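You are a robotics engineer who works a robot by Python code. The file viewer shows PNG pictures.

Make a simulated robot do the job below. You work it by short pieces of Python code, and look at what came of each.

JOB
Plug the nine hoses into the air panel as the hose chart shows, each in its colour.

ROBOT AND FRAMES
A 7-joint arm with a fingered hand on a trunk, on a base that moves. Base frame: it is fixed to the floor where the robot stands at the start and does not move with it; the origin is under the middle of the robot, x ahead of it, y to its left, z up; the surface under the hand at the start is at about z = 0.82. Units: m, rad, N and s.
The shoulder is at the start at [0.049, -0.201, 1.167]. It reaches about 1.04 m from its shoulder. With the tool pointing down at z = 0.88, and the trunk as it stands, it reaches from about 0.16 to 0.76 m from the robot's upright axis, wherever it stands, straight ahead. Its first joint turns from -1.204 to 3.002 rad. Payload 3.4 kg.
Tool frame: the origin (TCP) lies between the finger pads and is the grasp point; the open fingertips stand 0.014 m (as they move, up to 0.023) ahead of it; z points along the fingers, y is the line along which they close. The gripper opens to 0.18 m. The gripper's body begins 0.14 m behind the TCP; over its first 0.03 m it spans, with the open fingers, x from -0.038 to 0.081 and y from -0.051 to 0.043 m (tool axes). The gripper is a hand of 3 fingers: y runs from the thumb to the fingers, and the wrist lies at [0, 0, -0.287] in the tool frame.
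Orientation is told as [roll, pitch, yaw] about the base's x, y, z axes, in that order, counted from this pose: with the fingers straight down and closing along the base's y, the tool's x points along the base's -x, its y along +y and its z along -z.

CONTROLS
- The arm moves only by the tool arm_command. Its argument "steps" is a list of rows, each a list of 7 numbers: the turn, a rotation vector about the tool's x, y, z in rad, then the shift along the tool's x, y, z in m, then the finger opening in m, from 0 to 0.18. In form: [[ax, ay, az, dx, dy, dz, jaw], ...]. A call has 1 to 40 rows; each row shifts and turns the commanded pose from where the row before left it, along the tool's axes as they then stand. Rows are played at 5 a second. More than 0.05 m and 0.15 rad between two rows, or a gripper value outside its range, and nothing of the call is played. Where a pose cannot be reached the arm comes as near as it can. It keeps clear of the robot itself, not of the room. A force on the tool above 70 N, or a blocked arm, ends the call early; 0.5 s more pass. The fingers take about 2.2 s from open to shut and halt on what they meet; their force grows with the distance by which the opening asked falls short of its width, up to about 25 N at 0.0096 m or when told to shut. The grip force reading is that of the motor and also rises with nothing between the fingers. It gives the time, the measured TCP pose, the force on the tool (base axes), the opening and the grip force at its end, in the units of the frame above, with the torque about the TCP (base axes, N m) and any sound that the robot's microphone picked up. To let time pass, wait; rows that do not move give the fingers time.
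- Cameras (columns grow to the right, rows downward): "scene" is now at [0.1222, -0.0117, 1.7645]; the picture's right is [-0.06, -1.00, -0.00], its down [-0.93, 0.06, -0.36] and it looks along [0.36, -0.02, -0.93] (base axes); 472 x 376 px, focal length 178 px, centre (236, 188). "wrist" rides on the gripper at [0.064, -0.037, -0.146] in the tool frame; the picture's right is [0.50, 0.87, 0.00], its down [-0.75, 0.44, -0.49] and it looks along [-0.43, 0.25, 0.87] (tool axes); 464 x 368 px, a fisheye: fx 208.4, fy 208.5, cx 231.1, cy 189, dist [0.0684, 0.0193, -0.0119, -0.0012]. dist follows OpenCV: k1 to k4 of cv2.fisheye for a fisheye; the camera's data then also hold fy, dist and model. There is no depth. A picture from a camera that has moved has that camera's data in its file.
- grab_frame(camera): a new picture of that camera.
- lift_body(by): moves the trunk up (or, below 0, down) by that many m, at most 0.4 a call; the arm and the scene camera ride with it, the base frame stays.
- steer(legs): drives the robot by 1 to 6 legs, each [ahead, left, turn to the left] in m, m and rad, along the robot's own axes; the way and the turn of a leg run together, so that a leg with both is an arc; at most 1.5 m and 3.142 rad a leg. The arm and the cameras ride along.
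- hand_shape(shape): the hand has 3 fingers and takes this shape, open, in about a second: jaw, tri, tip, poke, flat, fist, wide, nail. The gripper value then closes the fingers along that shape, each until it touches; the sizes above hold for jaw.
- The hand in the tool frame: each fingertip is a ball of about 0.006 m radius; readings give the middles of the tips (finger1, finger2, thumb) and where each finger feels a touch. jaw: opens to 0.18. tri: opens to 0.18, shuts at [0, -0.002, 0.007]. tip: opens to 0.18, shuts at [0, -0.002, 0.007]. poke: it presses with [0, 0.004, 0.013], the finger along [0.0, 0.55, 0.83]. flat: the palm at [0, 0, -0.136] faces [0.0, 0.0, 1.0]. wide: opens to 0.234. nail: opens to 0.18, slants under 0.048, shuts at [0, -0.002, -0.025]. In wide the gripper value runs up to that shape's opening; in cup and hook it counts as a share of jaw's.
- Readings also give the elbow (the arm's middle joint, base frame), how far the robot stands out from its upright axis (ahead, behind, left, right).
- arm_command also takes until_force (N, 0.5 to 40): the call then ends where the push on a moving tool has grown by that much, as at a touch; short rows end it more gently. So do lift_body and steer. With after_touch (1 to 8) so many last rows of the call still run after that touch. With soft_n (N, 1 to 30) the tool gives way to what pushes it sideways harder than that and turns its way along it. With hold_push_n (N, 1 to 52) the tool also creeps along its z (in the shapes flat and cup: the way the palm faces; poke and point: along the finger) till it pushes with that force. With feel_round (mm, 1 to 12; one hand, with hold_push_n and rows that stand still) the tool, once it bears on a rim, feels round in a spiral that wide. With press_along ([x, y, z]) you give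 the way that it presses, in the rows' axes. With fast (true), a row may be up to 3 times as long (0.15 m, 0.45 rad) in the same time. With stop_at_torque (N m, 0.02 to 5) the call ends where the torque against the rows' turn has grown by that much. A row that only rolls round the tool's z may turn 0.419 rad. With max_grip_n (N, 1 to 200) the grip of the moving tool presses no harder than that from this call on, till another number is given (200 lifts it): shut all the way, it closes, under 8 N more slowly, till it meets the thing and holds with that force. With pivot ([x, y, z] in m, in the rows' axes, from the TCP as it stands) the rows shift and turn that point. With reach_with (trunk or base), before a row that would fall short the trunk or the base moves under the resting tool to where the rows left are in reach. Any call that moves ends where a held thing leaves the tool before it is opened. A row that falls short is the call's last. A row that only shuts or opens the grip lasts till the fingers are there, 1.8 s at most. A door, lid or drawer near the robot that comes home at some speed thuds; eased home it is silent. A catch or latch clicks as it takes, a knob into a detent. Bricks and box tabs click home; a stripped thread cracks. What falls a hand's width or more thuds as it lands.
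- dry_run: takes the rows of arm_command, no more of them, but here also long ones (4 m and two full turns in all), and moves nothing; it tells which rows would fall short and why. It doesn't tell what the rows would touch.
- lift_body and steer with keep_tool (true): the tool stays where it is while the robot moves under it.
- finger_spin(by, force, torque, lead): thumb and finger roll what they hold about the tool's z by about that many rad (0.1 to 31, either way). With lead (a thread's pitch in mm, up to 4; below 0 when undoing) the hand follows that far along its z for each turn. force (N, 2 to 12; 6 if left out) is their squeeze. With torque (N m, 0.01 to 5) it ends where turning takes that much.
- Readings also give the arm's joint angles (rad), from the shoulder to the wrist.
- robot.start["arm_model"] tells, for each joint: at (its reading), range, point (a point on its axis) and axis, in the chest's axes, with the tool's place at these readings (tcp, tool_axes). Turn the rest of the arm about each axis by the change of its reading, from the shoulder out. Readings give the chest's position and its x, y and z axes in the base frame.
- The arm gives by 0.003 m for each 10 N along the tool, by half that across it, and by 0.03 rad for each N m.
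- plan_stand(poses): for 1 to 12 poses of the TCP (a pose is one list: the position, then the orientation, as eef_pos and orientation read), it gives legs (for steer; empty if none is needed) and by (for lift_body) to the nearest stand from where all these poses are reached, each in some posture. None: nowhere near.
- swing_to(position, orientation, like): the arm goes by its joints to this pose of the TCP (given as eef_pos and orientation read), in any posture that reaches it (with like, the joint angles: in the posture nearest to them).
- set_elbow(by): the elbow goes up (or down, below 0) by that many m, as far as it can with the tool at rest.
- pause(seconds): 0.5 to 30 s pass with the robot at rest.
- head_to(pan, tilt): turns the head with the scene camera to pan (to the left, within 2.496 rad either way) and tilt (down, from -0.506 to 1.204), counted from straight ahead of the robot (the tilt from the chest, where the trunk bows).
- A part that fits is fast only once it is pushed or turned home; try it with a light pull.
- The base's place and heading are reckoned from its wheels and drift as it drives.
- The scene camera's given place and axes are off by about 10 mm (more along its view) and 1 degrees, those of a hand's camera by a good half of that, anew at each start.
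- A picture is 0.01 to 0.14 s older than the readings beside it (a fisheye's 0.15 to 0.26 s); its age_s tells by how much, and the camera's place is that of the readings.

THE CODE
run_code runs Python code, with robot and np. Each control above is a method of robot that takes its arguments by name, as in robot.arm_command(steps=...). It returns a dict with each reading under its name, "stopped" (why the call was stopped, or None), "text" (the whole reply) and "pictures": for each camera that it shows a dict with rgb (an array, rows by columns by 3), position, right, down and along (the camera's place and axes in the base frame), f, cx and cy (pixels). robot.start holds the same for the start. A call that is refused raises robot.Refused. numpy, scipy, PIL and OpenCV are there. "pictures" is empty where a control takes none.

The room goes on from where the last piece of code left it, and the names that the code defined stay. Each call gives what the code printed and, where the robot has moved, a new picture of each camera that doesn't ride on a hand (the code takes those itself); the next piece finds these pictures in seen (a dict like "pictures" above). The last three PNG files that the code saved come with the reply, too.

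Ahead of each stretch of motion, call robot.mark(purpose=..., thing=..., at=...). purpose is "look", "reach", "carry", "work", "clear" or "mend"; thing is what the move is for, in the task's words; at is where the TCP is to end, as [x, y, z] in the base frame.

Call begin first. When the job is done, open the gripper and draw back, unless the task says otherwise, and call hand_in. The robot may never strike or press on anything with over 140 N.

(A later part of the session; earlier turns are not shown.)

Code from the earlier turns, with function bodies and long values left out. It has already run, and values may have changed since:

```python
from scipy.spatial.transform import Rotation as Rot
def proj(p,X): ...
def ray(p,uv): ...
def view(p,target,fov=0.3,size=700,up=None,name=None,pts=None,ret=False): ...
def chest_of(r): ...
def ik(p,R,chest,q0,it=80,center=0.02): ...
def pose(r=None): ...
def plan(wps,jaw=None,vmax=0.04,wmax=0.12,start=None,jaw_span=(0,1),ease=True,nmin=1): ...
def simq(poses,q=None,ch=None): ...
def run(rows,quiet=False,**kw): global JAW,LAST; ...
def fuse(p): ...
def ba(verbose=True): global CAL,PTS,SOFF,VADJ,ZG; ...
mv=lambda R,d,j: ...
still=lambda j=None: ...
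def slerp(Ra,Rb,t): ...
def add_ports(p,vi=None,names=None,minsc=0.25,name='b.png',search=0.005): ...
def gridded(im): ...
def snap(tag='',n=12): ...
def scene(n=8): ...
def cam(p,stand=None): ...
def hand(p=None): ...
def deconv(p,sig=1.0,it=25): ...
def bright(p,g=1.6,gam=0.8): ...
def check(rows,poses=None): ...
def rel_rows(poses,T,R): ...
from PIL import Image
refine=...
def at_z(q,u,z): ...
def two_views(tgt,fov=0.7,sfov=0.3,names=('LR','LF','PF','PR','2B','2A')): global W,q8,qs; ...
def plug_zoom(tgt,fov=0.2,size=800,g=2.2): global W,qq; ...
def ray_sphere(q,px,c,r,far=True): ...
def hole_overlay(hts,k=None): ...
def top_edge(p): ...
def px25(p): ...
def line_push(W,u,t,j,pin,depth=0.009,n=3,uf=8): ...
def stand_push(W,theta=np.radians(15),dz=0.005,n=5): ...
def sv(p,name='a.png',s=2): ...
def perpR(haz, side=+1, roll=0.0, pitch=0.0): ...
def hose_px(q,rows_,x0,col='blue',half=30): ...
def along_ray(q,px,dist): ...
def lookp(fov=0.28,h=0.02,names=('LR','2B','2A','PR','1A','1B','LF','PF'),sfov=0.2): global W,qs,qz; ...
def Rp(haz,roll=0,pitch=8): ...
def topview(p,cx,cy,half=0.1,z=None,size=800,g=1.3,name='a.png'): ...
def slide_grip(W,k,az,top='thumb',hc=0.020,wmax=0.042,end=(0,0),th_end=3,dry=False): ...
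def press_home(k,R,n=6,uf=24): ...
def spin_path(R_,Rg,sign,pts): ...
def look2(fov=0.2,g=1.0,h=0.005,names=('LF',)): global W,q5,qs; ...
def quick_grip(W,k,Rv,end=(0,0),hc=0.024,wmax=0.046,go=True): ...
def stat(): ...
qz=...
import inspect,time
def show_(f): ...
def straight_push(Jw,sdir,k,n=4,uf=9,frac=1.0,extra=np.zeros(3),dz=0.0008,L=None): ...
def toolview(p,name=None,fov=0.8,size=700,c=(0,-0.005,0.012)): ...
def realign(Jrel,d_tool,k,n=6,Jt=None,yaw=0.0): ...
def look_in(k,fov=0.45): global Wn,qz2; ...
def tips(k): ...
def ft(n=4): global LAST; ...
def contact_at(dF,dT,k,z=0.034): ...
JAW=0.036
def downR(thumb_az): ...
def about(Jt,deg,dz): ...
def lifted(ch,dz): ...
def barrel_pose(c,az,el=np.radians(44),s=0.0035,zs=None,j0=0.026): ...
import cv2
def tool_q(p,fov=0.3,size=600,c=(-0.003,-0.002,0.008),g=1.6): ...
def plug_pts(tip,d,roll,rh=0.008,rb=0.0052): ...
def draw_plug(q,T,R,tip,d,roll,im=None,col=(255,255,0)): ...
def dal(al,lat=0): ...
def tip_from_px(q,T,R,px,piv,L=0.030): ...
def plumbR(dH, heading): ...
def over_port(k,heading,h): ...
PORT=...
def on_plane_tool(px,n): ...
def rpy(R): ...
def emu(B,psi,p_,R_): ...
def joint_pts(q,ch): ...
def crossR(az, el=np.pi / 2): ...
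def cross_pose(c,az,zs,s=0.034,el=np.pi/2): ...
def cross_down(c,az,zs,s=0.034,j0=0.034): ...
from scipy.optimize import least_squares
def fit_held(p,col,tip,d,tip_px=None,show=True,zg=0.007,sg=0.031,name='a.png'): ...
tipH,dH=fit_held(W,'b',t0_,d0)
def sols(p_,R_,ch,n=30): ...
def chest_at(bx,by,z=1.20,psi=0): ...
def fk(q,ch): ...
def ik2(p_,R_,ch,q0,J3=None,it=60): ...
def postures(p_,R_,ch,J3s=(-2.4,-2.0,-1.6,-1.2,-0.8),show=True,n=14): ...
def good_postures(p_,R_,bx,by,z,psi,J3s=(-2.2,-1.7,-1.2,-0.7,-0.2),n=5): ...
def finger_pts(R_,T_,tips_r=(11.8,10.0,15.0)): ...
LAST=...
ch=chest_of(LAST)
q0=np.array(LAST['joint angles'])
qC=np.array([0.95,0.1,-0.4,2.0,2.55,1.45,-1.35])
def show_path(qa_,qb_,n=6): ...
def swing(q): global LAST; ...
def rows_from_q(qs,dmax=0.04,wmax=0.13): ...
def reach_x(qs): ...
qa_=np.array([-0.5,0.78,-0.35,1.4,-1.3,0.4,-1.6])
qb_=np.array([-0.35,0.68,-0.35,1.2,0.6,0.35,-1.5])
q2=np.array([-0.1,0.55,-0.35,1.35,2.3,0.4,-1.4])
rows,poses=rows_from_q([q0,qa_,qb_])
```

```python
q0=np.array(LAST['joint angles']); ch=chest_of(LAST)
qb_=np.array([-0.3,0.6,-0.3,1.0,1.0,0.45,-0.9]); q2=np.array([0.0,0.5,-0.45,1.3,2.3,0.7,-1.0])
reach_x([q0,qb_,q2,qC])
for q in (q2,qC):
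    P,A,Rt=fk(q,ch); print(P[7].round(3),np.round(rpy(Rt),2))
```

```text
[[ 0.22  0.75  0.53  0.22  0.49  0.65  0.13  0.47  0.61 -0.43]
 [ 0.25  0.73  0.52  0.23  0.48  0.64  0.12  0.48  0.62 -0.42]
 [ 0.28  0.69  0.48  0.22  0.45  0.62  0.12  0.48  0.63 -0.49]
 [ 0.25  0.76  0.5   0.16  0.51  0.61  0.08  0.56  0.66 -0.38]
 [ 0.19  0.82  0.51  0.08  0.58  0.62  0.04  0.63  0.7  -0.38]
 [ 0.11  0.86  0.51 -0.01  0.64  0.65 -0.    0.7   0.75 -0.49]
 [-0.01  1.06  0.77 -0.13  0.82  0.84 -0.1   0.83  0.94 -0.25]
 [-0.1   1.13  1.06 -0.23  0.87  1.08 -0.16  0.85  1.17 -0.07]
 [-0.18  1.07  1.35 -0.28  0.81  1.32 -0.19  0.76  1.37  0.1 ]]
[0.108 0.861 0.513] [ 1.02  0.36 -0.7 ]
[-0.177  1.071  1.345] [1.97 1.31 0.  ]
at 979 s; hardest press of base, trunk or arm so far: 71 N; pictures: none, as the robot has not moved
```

```python
reach_x([q0,qC])
try:
    ok=swing(q2)
except robot.Refused as e:
    print('refused',e)
    rows,poses=rows_from_q([q0,np.array([-0.25,0.5,-0.25,1.05,1.0,0.5,-0.9]),q2]); print(len(rows))
    if check(rows):
        run(rows,quiet=True); stat(); print(LAST['joint angles'])
W=snap('rise',3); Image.fromarray(np.clip(bright(W,1.5)['rgb'],0,255).astype(np.uint8)).resize((928,736),Image.LANCZOS).save('a.png')
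```

```text
[[ 0.12  0.99  0.94  0.08  0.76  0.77 -0.02  0.76  0.79  0.58]
 [ 0.1   1.04  1.17 -0.11  0.91  1.02 -0.13  0.86  1.11  0.51]
 [-0.18  1.07  1.35 -0.28  0.81  1.32 -0.19  0.76  1.37  0.1 ]]
refused it found no way there; nothing moved
22
22 every row is in reach
None w 0.0201 6.8 F [0.1, 0.7, 0.2] [[0.0082, 0.0069, 0.0057], [-0.0079, 0.0062, 0.0053], [-0.0005, -0.015, 0.0065]] touch [[0.0028, 0.0049, 0.006], [-0.0072, 0.0021, 0.0052], [-0.0004, -0.0111, 0.0058]] pinch [0.116  0.8675 0.5045] None
[0.129, -0.283, 0.693, 1.15, 0.091, -0.01, -0.003]
at 984 s; hardest press of base, trunk or arm so far: 71 N; pictures: scene, a.png
```

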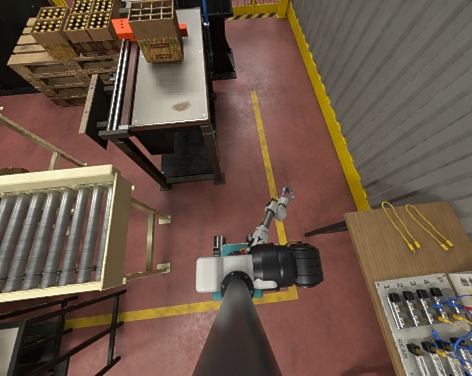

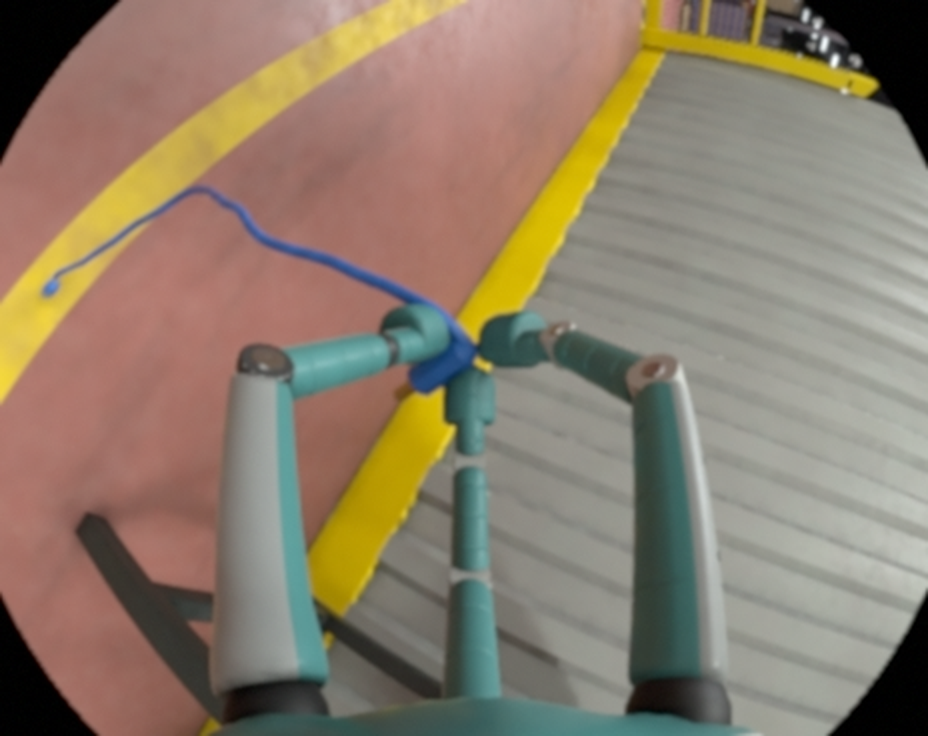

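```python
T,R=pose(); q0=np.array(LAST['joint angles'])
psi=LAST['robot x, y, heading'][2]
RC=plumbR(dH,psi+np.radians(-28)); pC=np.array([-0.14,1.02,1.34])
wps=[(np.array([0.06,0.97,0.68]),slerp(R,plumbR(dH,psi+np.radians(-45)),0.7)),(np.array([-0.04,1.03,1.0]),plumbR(dH,psi+np.radians(-40))),(pC,RC)]
rows,poses=plan(wps,vmax=0.04,wmax=0.1,start=(T,R)); print(len(rows))
if check(rows,poses):
    run(rows+[still()]*2,quiet=True); stat(); print(LAST['joint angles'],LAST['elbow'])
    for i in range(2): S=scene(12)
    W=snap('high',8); Image.fromarray(np.clip(bright(W,1.5)['rgb'],0,255).astype(np.uint8)).resize((928,736),Image.LANCZOS).save('a.png')
    qs=view(bright(deconv(cam(S),1.0,12),1.3),np.array([-0.14,1.02,1.05]),fov=0.7,size=800,ret=True); Image.fromarray(gridded(np.asarray(qs['rgb']).astype(np.uint8))).save('b.png')
```

```text
27
Traceback (most recent call last):
  File "code498", line 6, in <module>
    if check(rows,poses):
       ~~~~~^^^^^^^^^^^^
  File "code90", line 13, in check
    if poses is not None: qs=simq(poses); t.append('model: end %s err %.4f'%(qs[-1][0].round(2),max(e for q,e in qs)))
                             ~~~~^^^^^^^
  File "code11", line 37, in simq
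    q,e=ik(p,R,ch,q,16); out.append((q,e))
        ~~^^^^^^^^^^^^^
  File "code5", line 21, in ik
    pp,RR,pts,axs=fk(q,chest)
    ^^^^^^^^^^^^^
ValueError: not enough values to unpack (expected 4, got 3)
at 985 s; hardest press of base, trunk or arm so far: 71 N; pictures: scene
```

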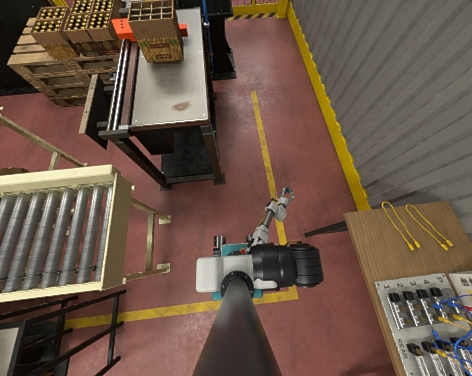

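```python
import types
mine={'fk','lo','hi','AM','rs','sols','postures','swing','tips','ft','about','rpy','emu','lifted','downR','piv','dal','ch','q0','qC','q2','mids','look_in','toolview','realign','over_port','plumbR','joint_pts','ik2','Jn','Pp','Rm','Ra','Rb','Rq','Pc','cS','cW','c1','c2','v1','v2','A','B','P','x','c','az','a','G','d0','d1','tipH','dH','prev','pre','Rg','t0','Jw','sd0','Rc','Tc','qc','qn','Th','Rh','cw','dw','tip0','poly','tgt','im','q','r','S','Wn','Wq','ok','j0','r1','r2','p2'}
def names(co):
    s=set(co.co_names)
    for k in co.co_consts:
        if isinstance(k,types.CodeType): s|=names(k)
    return s
import dis
def globs(co):
    s={i.argval for i in dis.get_instructions(co) if i.opname in('LOAD_GLOBAL',)}
    for k in co.co_consts:
        if isinstance(k,types.CodeType): s|=globs(k)
    return s
for n_,f in list(globals().items()):
    if isinstance(f,types.FunctionType) and f.__code__.co_filename.startswith('code'):
        try: num=int(f.__code__.co_filename[4:])
        except: num=0
        hit=globs(f.__code__)&mine
        if hit and num<408: print(n_,f.__code__.co_filename,hit)
show_(ik); show_(fuse)
```

```text
ik code5 {'fk'}
ik
19: np .array q0 float call2 =>q qr .mean 1 call1 =>mid qr None None build_slice 1 T2 binary_subscr qr None None build_slice 0 T2 binary_subscr - 2 / =>half
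20: range it call1 get_iter extended_arg for_iter:to L4 =>k
21: fk ('q', 'chest') call2 unpack_sequence =>('pp', 'RR') =>('pts', 'axs')
22: np .r_ ('p', 'pp') - 0.3 Rot .from_matrix ('R', 'RR') .T @ call1 .as_rotvec call0 * T2 binary_subscr =>e
23: np .vstack np .cross ('axs', 'pp') pts - call2 .T 0.3 axs .T * L2 call1 =>J
24: J .T np .linalg .inv ('J', 'J') .T @ 0.0001 np .eye 6 call1 * + call1 @ =>Ji
25: Ji e @ =>dq
26: ('q', 'mid') - half / 5 ** unary_negative center * 5 * =>g
27: ('k', 'it') 10 - compare_op:bool(<) pop_jump_if_false:to L2 dq np .eye 7 call1 Ji J @ - g @ += =>dq
28: np .abs dq call1 .max call0 =>m
29: m 0.3 compare_op:bool(>) pop_jump_if_false:to L3 dq 0.3 m / *= =>dq
30: np .clip q dq + qr None None build_slice 0 T2 binary_subscr qr None None build_slice 1 T2 binary_subscr call3 =>q extended_arg jump_backward:to L1
20: end_for
31: fk ('q', 'chest') call2 unpack_sequence =>('pp', 'RR') =>('pts', 'axs')
32: q np .linalg .norm ('p', 'pp') - call1 0.3 np .linalg .norm Rot .from_matrix ('R', 'RR') .T @ call1 .as_rotvec call0 call1 * + T2 return_value
fuse
3: 'raw' p contains_op pop_jump_if_false:to L3 ('position', 'right', 'down', 'along') get_iter k swap build_map swap get_iter for_iter:to L2 =>('k', 'k') np .array ('p', 'k') binary_subscr call1 map_add jump_backward:to L1 end_for swap =>k p 'raw' =>None
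4: hand_pose p 'raw' binary_subscr call1 unpack_sequence =>('T1', 'R1_') p 'tool' binary_subscr unpack_sequence =>('T2', 'R2_')
5: ('T1', 'T2') + 2 / =>T Rot .from_matrix ('R1_', 'R2_') L2 call1 .mean call0 .as_matrix call0 =>R
6: ('T', 'R') T2 p 'hand' =>None ('T', 'R') CT @ + p 'position' =>None R CM .T @ .T unpack_sequence p 'right' =>None p 'down' =>None p 'along' =>None p return_value
None: swap
3: swap =>k reraise
at 985 s; hardest press of base, trunk or arm so far: 71 N; pictures: none, as the robot has not moved
```

```python
fk3=fk
def fk4(q,chest):
    P,A,Rt=fk3(q,chest); return P[7],Rt,P[:7],A
ik=types.FunctionType(ik.__code__.replace(co_names=tuple('fk4' if n=='fk' else n for n in ik.__code__.co_names)),globals(),'ik',ik.__defaults__)
if check(rows,poses):
    run(rows+[still()]*2,quiet=True); stat(); print(LAST['joint angles'],LAST['elbow'])
    for i in range(2): S=scene(12)
    W=snap('high',8); Image.fromarray(np.clip(bright(W,1.5)['rgb'],0,255).astype(np.uint8)).resize((928,736),Image.LANCZOS).save('a.png')
    qs=view(bright(deconv(cam(S),1.0,12),1.3),np.array([-0.14,1.02,1.05]),fov=0.7,size=800,ret=True); Image.fromarray(gridded(np.asarray(qs['rgb']).astype(np.uint8))).save('b.png')
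```

```text
27 every row is in reach | model: end [ 0.83 -0.17 -0.17  2.17  2.41  1.48 -1.76] err 0.8827
None w 0.0201 7.0 F [-0.15, -0.14, -0.23] [[0.0082, 0.0069, 0.0057], [-0.0083, 0.007, 0.0046], [-0.0005, -0.015, 0.0065]] touch [[0.0046, 0.0052, 0.0063], [-0.0058, 0.0028, 0.0055], [-0.0011, -0.0108, 0.0064]] pinch [-0.139   1.0241  1.3376] None
[0.834, -0.192, -0.175, 2.19, 2.396, 1.484, -1.785] [-0.1905, 0.6516, 1.0063]
at 994 s; hardest press of base, trunk or arm so far: 71 N; pictures: scene, a.png, b.png
```

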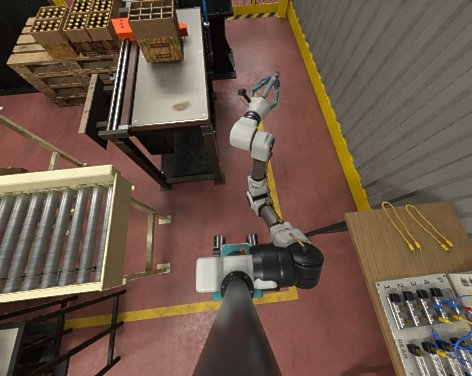

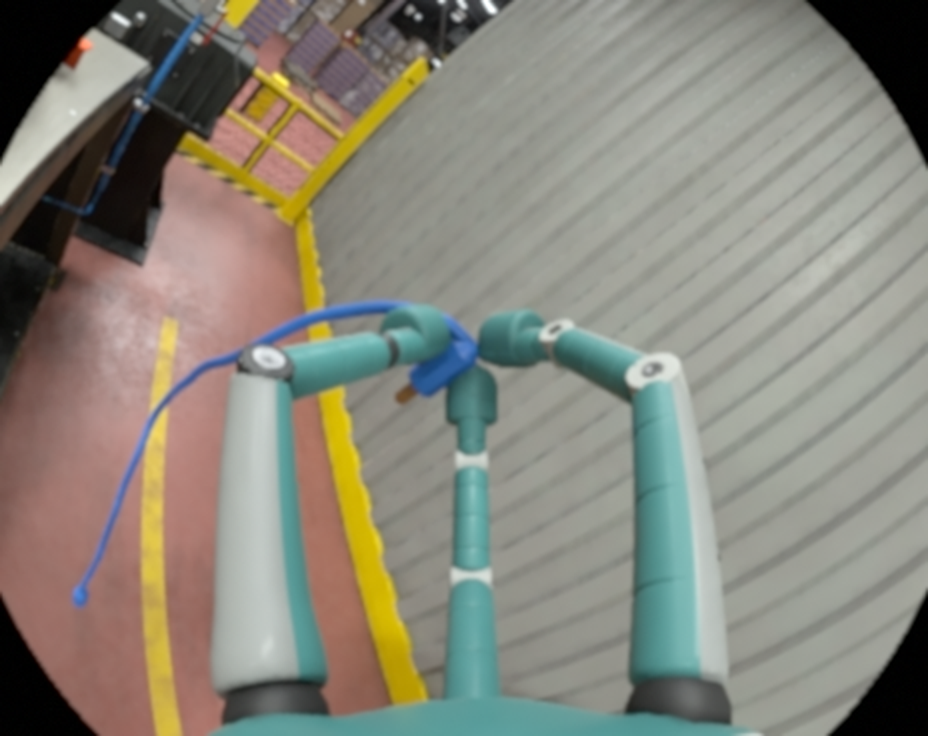

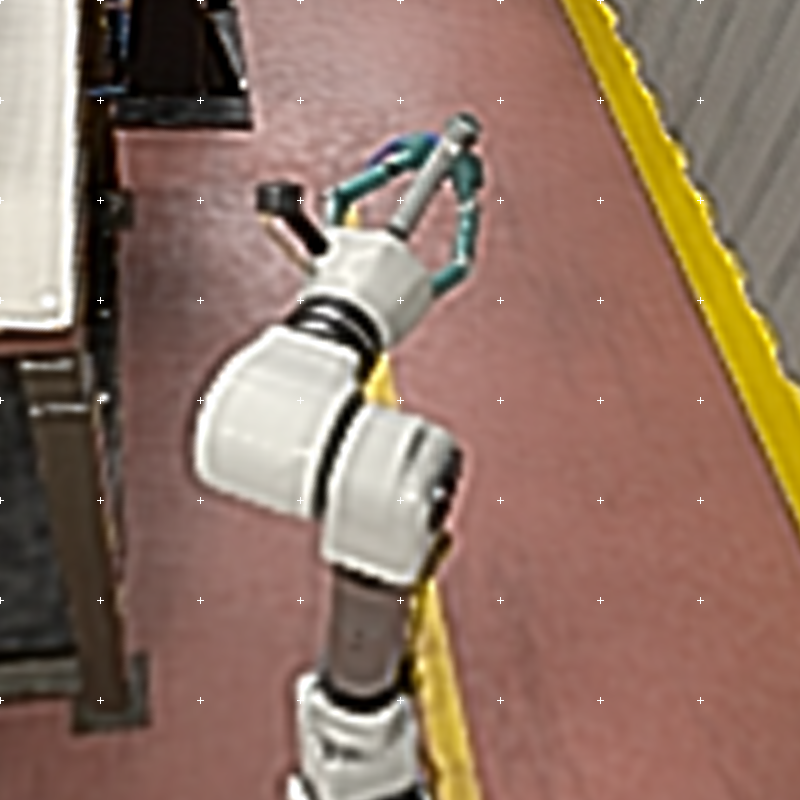

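```python
def leg_to(x,y,psi):
    x0,y0,p0=LAST['robot x, y, heading']; th=psi-p0
    V=np.eye(2) if abs(th)<1e-4 else np.array([[np.sin(th),-(1-np.cos(th))],[1-np.cos(th),np.sin(th)]])/th
    Rw=np.array([[np.cos(p0),-np.sin(p0)],[np.sin(p0),np.cos(p0)]])
    a,l=np.linalg.solve(Rw@V,[x-x0,y-y0]); return [float(a),float(l),float(th)]
cW=cam(W); dB=ray(cW,np.array([40,298.5])); T,R=pose()
for z in (0.85,0.9,0.95): print((cW['position']+dB*(z-cW['position'][2])/dB[2]-T).round(3))
run([mv(R,[0,0,0.015],JAW),mv(R,[0,0,0.02],JAW)],quiet=True)
leg=leg_to(0.04,0.76,-0.46); print(leg)
LAST=robot.steer(legs=[leg]); stat(); print(LAST['robot x, y, heading'],LAST['eef_pos'],LAST['elbow'])
CUR=6; SOFF[6]=np.zeros(3)
for i in range(2): S=scene(12)
W=snap('high',8); Image.fromarray(np.clip(bright(W,1.5)['rgb'],0,255).astype(np.uint8)).resize((928,736),Image.LANCZOS).save('a.png')
qs=view(bright(deconv(cam(S),1.0,12),1.3),np.array([0.58,0.25,0.85]),fov=0.7,size=900,up=(1,0,0),ret=True); Image.fromarray(gridded(np.asarray(qs['rgb']).astype(np.uint8))).save('b.png')
```

```text
[-0.068  0.024 -0.49 ]
[-0.072  0.011 -0.44 ]
[-0.077 -0.002 -0.39 ]
[0.6217331151137451, 0.2165590256090093, -2.069]
None w 0.0201 7.7 F [-0.7, -0.2, 0.0] [[0.0082, 0.0069, 0.0057], [-0.0072, 0.0066, 0.0049], [-0.0005, -0.015, 0.0065]] touch [[0.0029, 0.0046, 0.0047], [-0.0063, 0.0031, 0.0047], [-0.0012, -0.0116, 0.0066]] pinch [0.5482 0.2411 1.3735] None
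[0.0345, 0.746, -0.514] [0.5444, 0.2461, 1.3756] [0.2723, 0.4738, 1.0335]
at 1004 s; hardest press of base, trunk or arm so far: 71 N; pictures: scene, a.png, b.png
```

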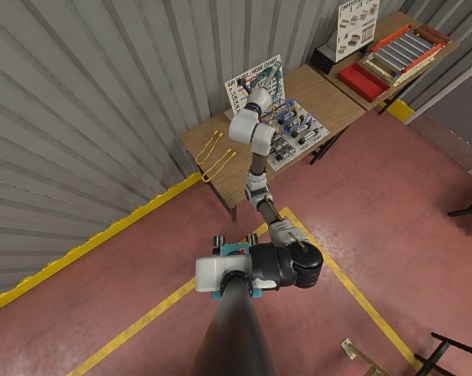

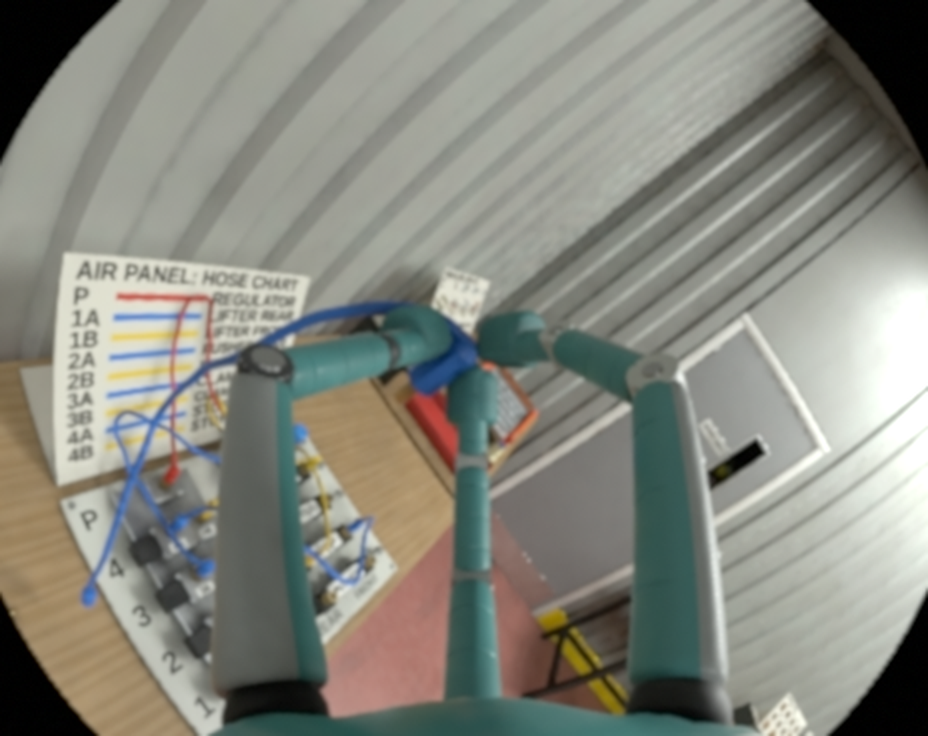

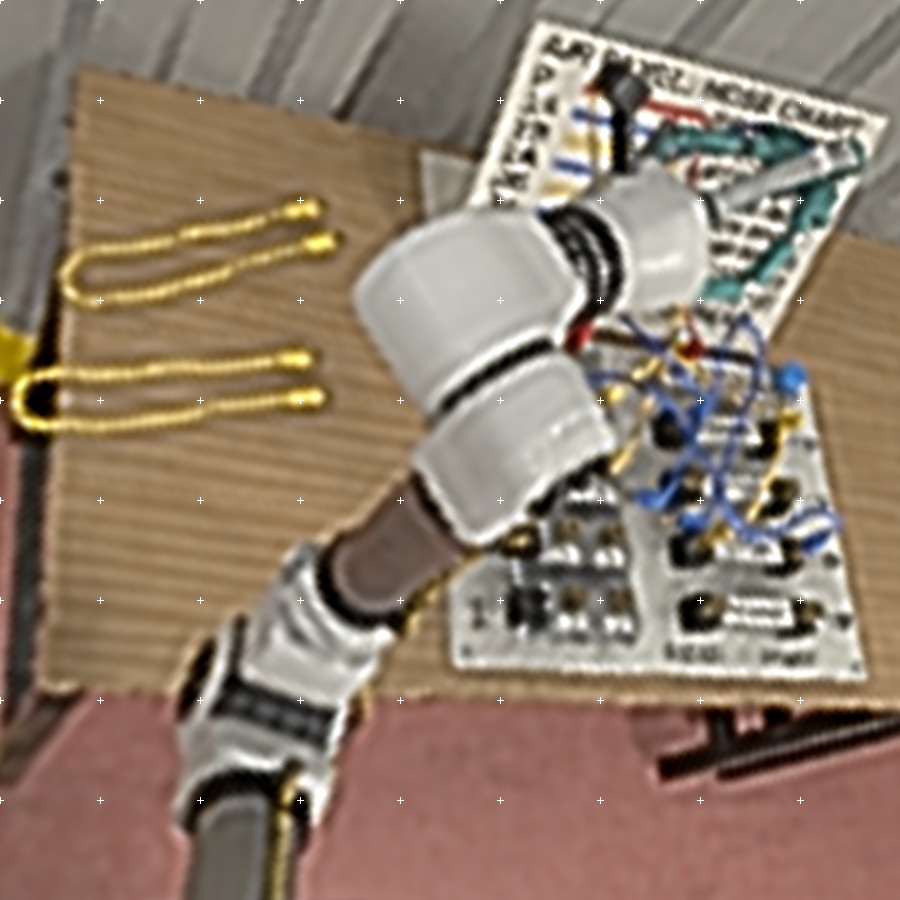

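```python
show_(refine); show_(add_ports)
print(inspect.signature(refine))
PTS3={k:np.array(v).copy() for k,v in PTS.items()}
obs={'1A':[574,598],'1B':[622,600],'2A':[568,529],'2B':[612,535],'PF':[810,606],'PR':[712,608]}
for k,u in obs.items(): print(k,at_z(qs,u,0.882).round(3),PTS3[k].round(3))
print('corners',at_z(qs,[455,668],0.827).round(3),at_z(qs,[868,680],0.827).round(3))
```

```text
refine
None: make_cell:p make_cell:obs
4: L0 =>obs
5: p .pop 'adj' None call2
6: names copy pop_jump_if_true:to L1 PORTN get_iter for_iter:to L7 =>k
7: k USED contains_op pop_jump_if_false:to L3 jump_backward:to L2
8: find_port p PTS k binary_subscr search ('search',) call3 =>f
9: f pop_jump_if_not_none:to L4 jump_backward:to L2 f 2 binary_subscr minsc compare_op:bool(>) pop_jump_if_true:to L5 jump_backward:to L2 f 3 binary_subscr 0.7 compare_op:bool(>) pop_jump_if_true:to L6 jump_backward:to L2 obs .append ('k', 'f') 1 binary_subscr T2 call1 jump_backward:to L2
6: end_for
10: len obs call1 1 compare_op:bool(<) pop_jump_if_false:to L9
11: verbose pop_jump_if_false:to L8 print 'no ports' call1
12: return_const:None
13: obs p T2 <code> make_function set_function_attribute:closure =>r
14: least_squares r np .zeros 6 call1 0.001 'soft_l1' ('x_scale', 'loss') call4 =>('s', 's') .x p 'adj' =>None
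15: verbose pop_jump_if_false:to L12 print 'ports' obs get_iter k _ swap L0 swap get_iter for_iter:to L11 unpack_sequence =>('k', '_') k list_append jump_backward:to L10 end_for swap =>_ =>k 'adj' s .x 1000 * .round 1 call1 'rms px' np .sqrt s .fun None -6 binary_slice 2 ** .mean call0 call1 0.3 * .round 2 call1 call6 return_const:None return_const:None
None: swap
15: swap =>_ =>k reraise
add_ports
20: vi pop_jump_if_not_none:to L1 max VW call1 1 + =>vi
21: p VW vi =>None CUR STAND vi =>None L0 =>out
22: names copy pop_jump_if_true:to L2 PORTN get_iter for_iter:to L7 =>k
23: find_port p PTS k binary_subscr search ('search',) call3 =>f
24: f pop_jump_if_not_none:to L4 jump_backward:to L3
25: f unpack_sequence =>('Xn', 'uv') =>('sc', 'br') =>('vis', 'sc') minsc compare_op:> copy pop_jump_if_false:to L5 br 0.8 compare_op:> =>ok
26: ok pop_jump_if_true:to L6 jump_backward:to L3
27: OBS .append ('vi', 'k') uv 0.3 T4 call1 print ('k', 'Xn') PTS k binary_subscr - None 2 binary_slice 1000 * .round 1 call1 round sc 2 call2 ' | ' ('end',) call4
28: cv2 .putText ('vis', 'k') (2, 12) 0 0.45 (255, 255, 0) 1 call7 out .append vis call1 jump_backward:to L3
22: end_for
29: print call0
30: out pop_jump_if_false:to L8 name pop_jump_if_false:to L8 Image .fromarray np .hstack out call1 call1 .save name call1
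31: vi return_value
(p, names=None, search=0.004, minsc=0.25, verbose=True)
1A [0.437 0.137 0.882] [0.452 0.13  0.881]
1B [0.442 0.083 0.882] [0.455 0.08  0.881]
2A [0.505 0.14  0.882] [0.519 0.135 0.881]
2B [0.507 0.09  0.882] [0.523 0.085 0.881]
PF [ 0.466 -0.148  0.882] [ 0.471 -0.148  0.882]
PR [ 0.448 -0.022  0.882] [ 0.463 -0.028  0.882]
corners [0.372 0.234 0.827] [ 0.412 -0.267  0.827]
at 1004 s; hardest press of base, trunk or arm so far: 71 N; pictures: none, as the robot has not moved
```

```python
for k in PTS: PTS[k]=PTS3[k]+np.array([-0.008,0.003,0])
cW=cam(W); dB=ray(cW,np.array([45,298.5])); T,R=pose()
Bp=cW['position']+dB*(0.91-cW['position'][2])/dB[2]; print('B',Bp.round(3)); offB=Bp-T
p1=np.array([0.715,0.305,0.87])-offB; p1[2]=1.34
wps=[(p1,plumbR(dH,np.radians(-60))),(p1+[-0.005,0,-0.06],plumbR(dH,np.radians(-62))),(np.array([0.60,0.29,1.19]),plumbR(dH,np.radians(-70))),(np.array([0.535,0.28,1.10]),plumbR(dH,np.radians(-78)))]
rows,poses=plan(wps,vmax=0.022,wmax=0.1,start=(T,R)); print(len(rows),p1)
if check(rows,poses):
    run(rows+[still()]*2,quiet=True); stat(); print(LAST['joint angles'],LAST['elbow'])
    S=scene(12)
    W=snap('laying',12); Image.fromarray(np.clip(bright(W,1.5)['rgb'],0,255).astype(np.uint8)).resize((1160,920),Image.LANCZOS).save('a.png')
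    qs=view(bright(deconv(cam(S),1.0,12),1.3),np.array([0.58,0.25,0.85]),fov=0.7,size=900,up=(1,0,0),ret=True); Image.fromarray(gridded(np.asarray(qs['rgb']).astype(np.uint8))).save('b.png')
```

```text
B [0.593 0.288 0.91 ]
22 [0.6660909  0.26354141 1.34      ]
22 every row is in reach | model: end [ 0.49 -0.13 -0.53  1.93  1.8   1.54 -1.11] err 0.0000
None w 0.0201 6.8 F [0.14, -0.11, -0.45] [[0.007, 0.0059, 0.0056], [-0.0072, 0.0066, 0.0049], [-0.0005, -0.015, 0.0065]] touch [[0.0032, 0.0049, 0.0046], [-0.0058, 0.0026, 0.0045], [-0.001, -0.0104, 0.0057]] pinch [0.5382 0.2748 1.0974] None
[0.503, -0.115, -0.555, 1.93, 1.815, 1.573, -1.107] [0.1616, 0.5107, 0.9175]
at 1009 s; hardest press of base, trunk or arm so far: 71 N; pictures: scene, a.png, b.png
```

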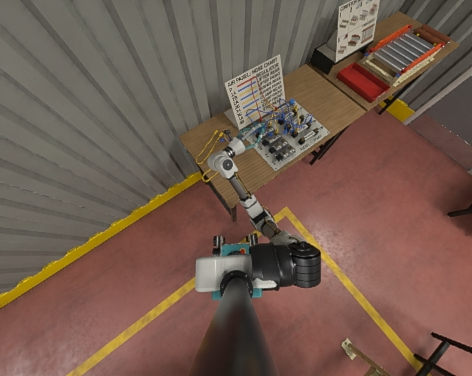

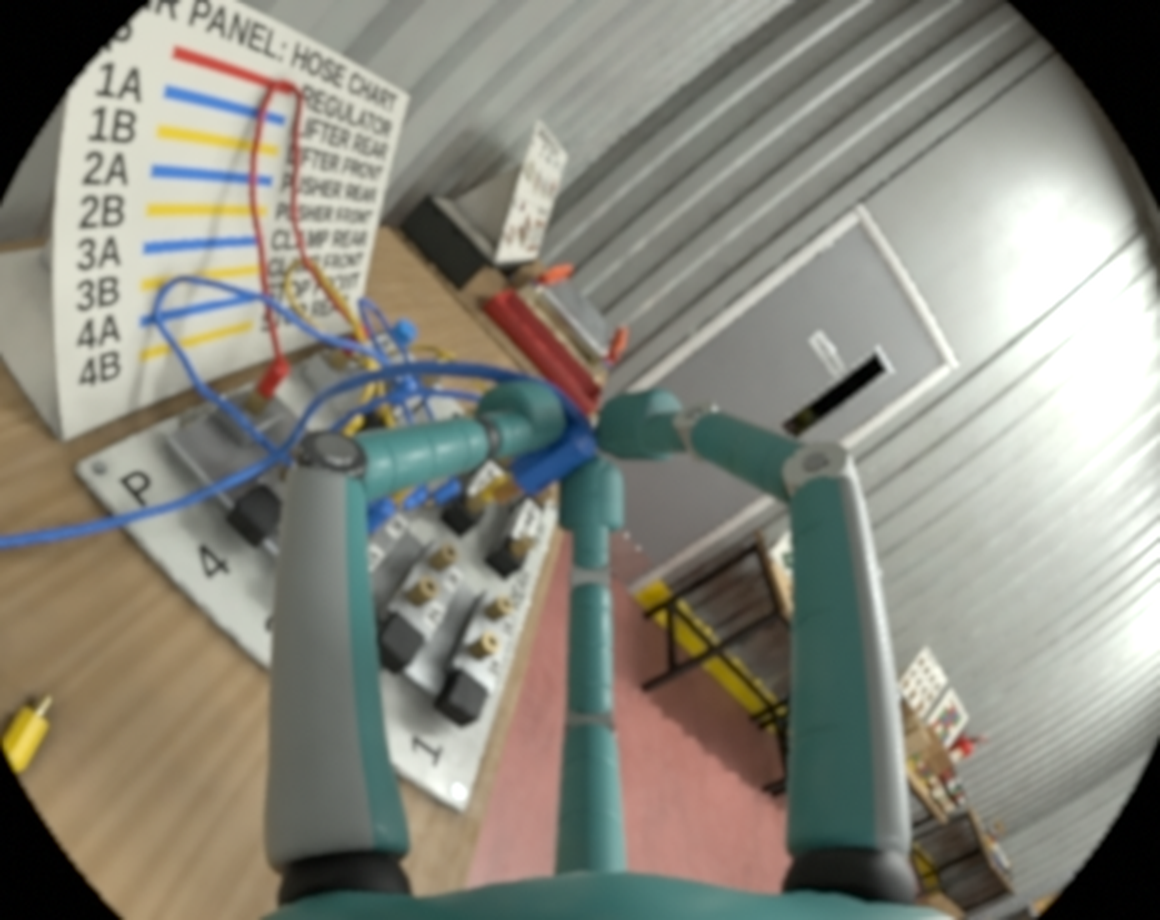

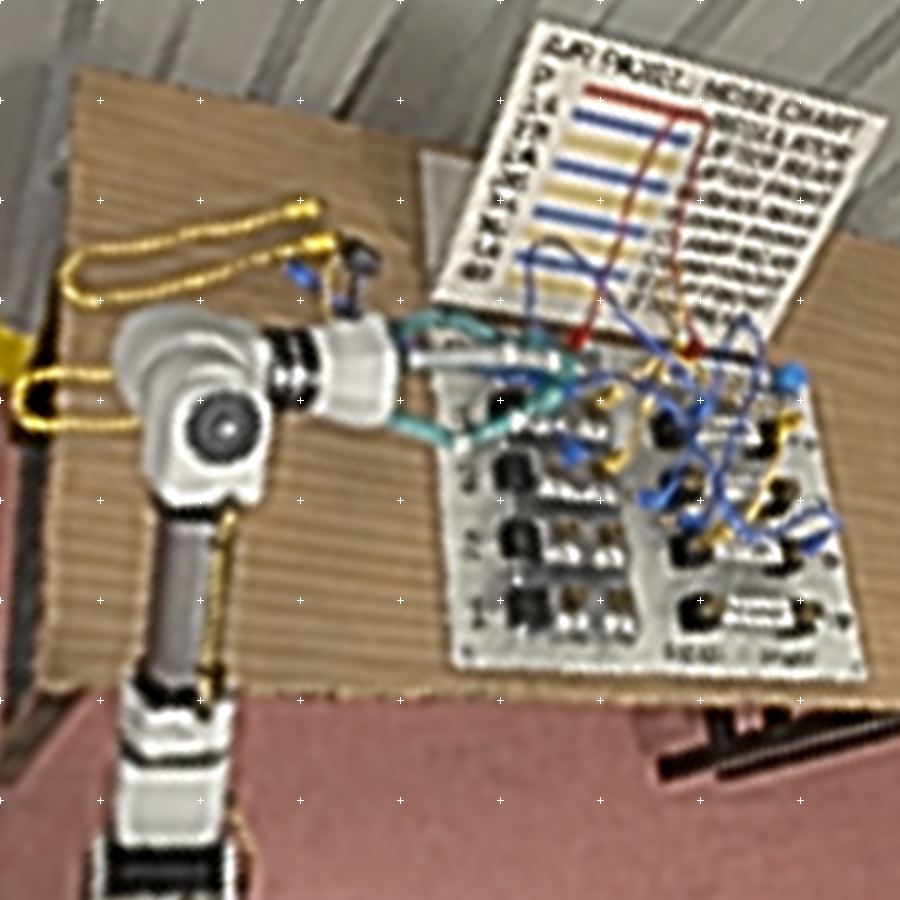

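```python
refine(W,names=['1A','1B','2A','2B'],search=0.009)
cW=cam(W)
qv=view(bright(deconv(cW,1.0,10),1.5),np.array([0.48,0.11,0.88]),fov=0.6,size=800,up=(1,0,0),ret=True); im=np.ascontiguousarray(gridded(np.asarray(qv['rgb']).astype(np.uint8)))
for k in ('1A','1B','2A','2B','PR'): cv2.circle(im,tuple(np.round(proj(qv,PTS[k])).astype(int)),3,(255,0,0),-1)
Image.fromarray(im).save('b.png')
tipH,dH=fit_held(W,'b',tipH,dH)
print('B',at_z(qs,[300,273],0.828).round(3))
```

```text
ports ['2A', '2B'] adj [ 3.   0.6 -1.4  5.5 -1.8  1.7] rms px 0.13
tip [-35.7 -15.7   9.7] dir [-0.929 -0.358  0.087] az -158.9 alpha 85.0
B [0.751 0.404 0.828]
at 1009 s; hardest press of base, trunk or arm so far: 71 N; pictures: b.png, a.png
```

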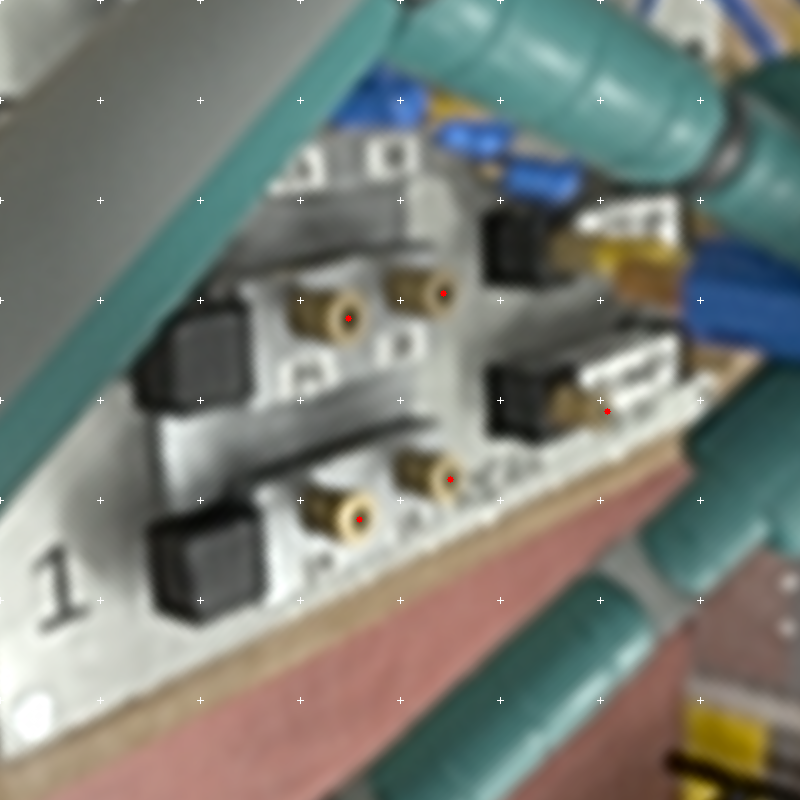

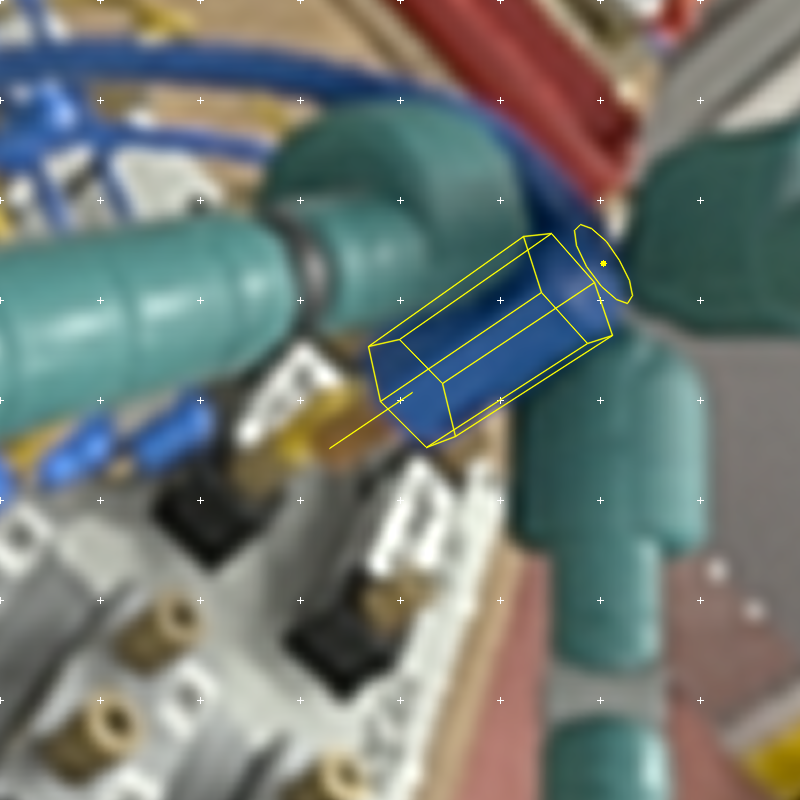

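```python
def adj_to_pts(p):
    # fold a view's correction into the port places (about 2A's neighbourhood)
    e=p.get('adj')
    if e is None: return
    Th,Rh=hand(p); T0,R0_=p['hand']; M=R0_@Rh.T
    ref=np.array(PTS[PORT]); dlt=T0+M@(ref-Th)-ref
    for k in PTS: PTS[k]=np.array(PTS[k])+dlt*[1,1,0]
    print('ports shifted',(dlt*1000).round(1))
PORT='2A'; adj_to_pts(W)
T,R=pose()
pe,Re=over_port('2A',np.radians(-88),0.018)
rows,poses=plan([(pe+[0.005,0.05,0.07],slerp(R,Re,0.6)),(pe,Re)],vmax=0.022,wmax=0.1,start=(T,R))
q,e=simq(poses+[(pe-[0,0,0.032],Re)])[-1]; P_,A_,_=fk3(q,chest_of(LAST)); print(P_[3:].round(3))
if check(rows,poses):
    robot.mark(purpose='carry',thing='blue hose plug to valve port 2A',at=[float(v) for v in pe])
    run(rows+[still()]*2,quiet=True,until_force=8); stat(); print(LAST['joint angles'],LAST['elbow'])
    W=snap('over 2A',24); refine(W,names=['1A','1B','2A','2B'],search=0.005)
    tipH,dH=fit_held(W,'b',tipH,dH)
    Th,Rh=hand(W); print('tip-port',((Th+Rh@tipH-PTS['2A'])*1000).round(1),'dir',(Rh@dH).round(3),'hole px',proj(qz,PTS['2A']).round())
    Image.fromarray(np.clip(bright(W,1.5)['rgb'],0,255).astype(np.uint8)).resize((1160,920),Image.LANCZOS).save('b.png')
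```

```text
ports shifted [-4.  -2.   3.2]
[[0.133 0.493 0.905]
 [0.248 0.467 0.913]
 [0.495 0.428 0.932]
 [0.497 0.373 0.927]
 [0.505 0.142 0.907]]
12 every row is in reach | model: end [ 0.45 -0.06 -0.29  1.58  1.82  1.39 -0.82] err 0.0000
None w 0.0202 7.3 F [-0.07, -0.12, 0.13] [[0.007, 0.0059, 0.0056], [-0.0086, 0.0071, 0.0053], [-0.0005, -0.015, 0.0065]] touch [[0.0027, 0.0053, 0.0049], [-0.0055, 0.003, 0.0049], [-0.0005, -0.0118, 0.0059]] pinch [0.5047 0.1341 0.9362] None
[0.463, 0.003, -0.356, 1.59, 1.864, 1.456, -0.794] [0.1326, 0.4642, 0.9078]
ports ['2A'] adj [ 0.7  0.4 -1.7  0.9 -0.6  0.3] rms px 0.08
tip [-36.5 -13.5  12.1] dir [-0.942 -0.292  0.165] az -162.8 alpha 80.5
tip-port [-2.1 -4.2 15.6] dir [-0.06  -0.092 -0.994] hole px [231. 512.]
at 1019 s; hardest press of base, trunk or arm so far: 71 N; pictures: scene, a.png, b.png
```

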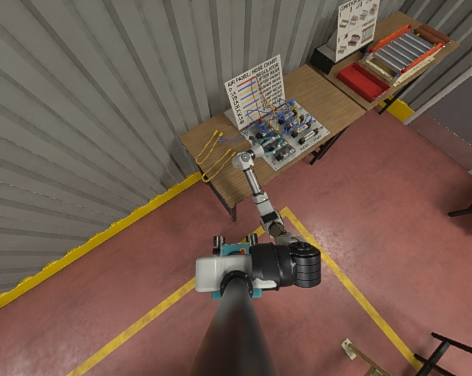

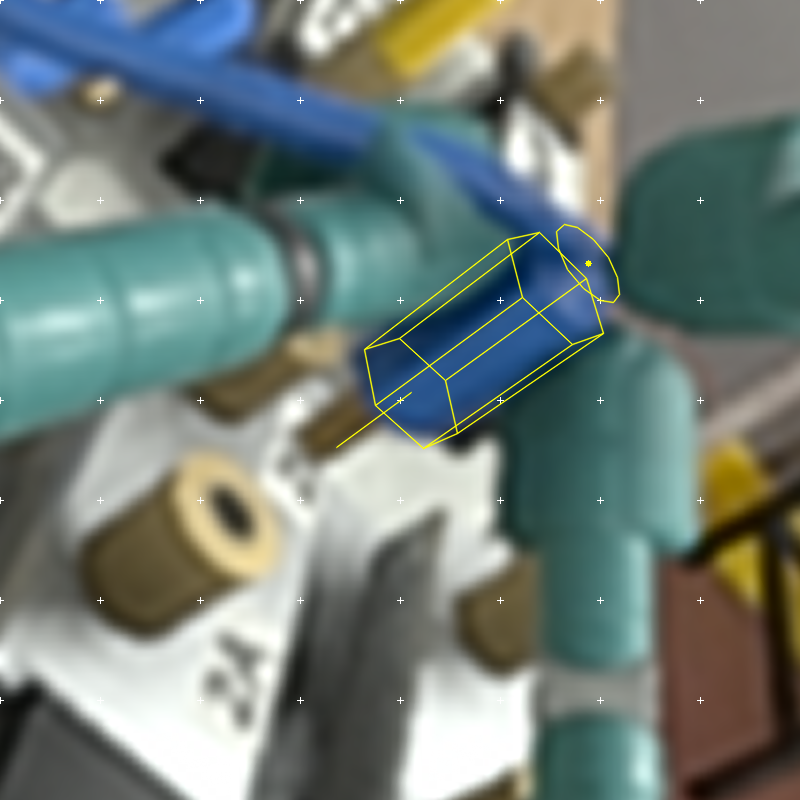

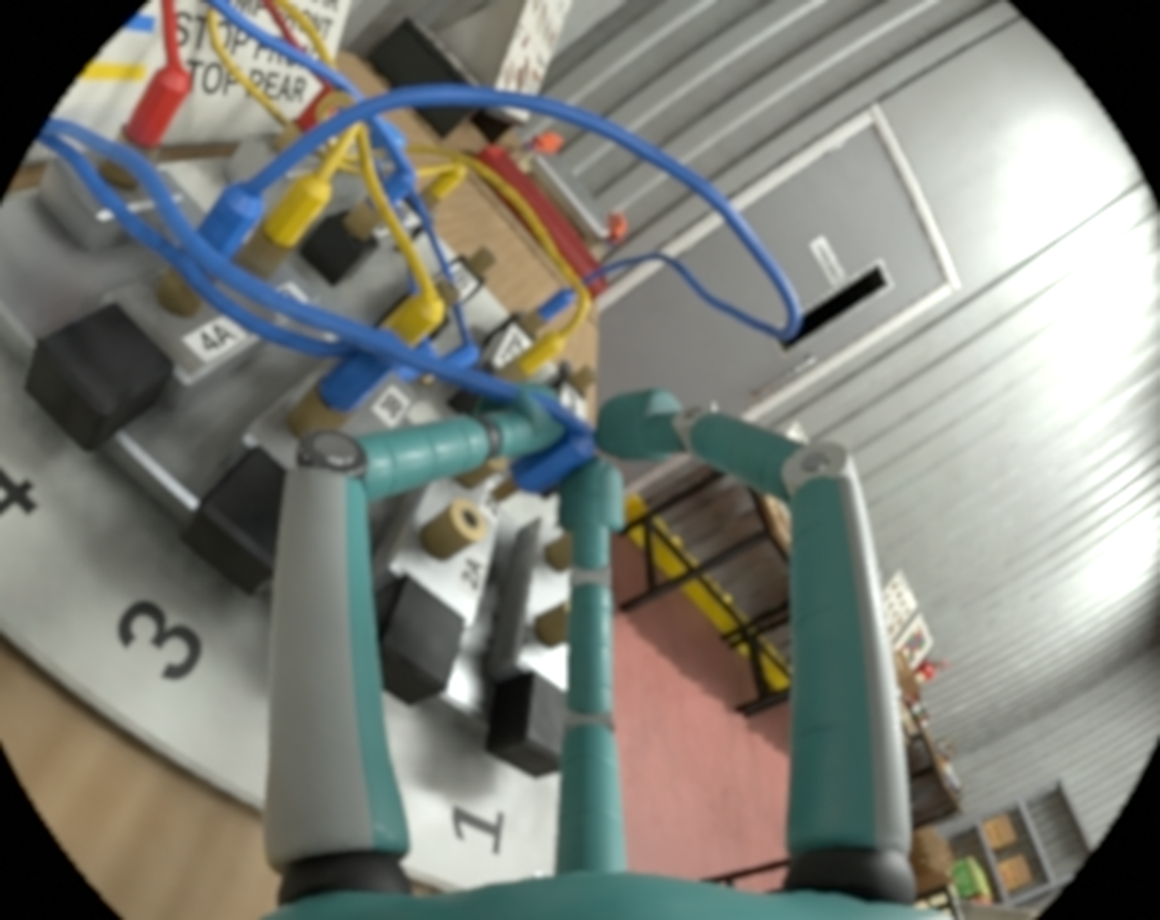

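```python
def held_from_px(p,q,ball,rear,zg=0.0065,sg=0.033,alpha=None):
    # ball: middle of the pin's end; rear: middle of the hex's rear end (38 mm from the tip)
    T,R=hand(p); C=R.T@(np.array(q['position'])-T); r1=R.T@ray(q,np.array(ball,float)); r2=R.T@ray(q,np.array(rear,float))
    def f(x):
        b=C+r1*x[0]; e=C+r2*x[1]; d=(b-e)/np.linalg.norm(b-e); g=b-d*(sg-0.002)
        out=[(np.linalg.norm(b-e)-0.036)/0.0005,(g[2]-zg)/0.0008]
        if alpha is not None: out.append((np.degrees(np.arccos(d[2]))-alpha)/3)
        return out
    x=least_squares(f,[0.18,0.165],x_scale=0.001).x; b=C+r1*x[0]; e=C+r2*x[1]; d=(b-e)/np.linalg.norm(b-e); tp=b+d*0.002
    print('tip',(tp*1000).round(1),'az',np.degrees(np.arctan2(d[1],d[0])).round(1),'alpha',np.degrees(np.arccos(d[2])).round(1),'tip-port',((T+R@tp-PTS[PORT])*1000).round(1),'dir',(R@d).round(3))
    return tp,d
held_from_px(W,qz,[317,443],[562,280])
tipH,dH=held_from_px(W,qz,[317,443],[562,280],alpha=88)
Th,Rh=hand(W)
qn,Tn_,Rn_=tool_q(W,fov=0.33,size=900,c=tipH-dH*0.015,g=2.2)
Image.fromarray(draw_plug(qn,Tn_,Rn_,tipH,dH,0.0,im=np.ascontiguousarray(gridded(np.asarray(qn['rgb']).astype(np.uint8))))).save('a.png')
```

```text
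tip [-34.4 -17.7   4.8] az -155.4 alpha 93.0 tip-port [ 2.3  3.3 16.5] dir [ 0.059  0.13  -0.99 ]
tip [-34.8 -17.6   5.4] az -156.0 alpha 91.6 tip-port [ 2.1  2.7 16.1] dir [ 0.05   0.105 -0.993]
at 1019 s; hardest press of base, trunk or arm so far: 71 N; pictures: a.png
```

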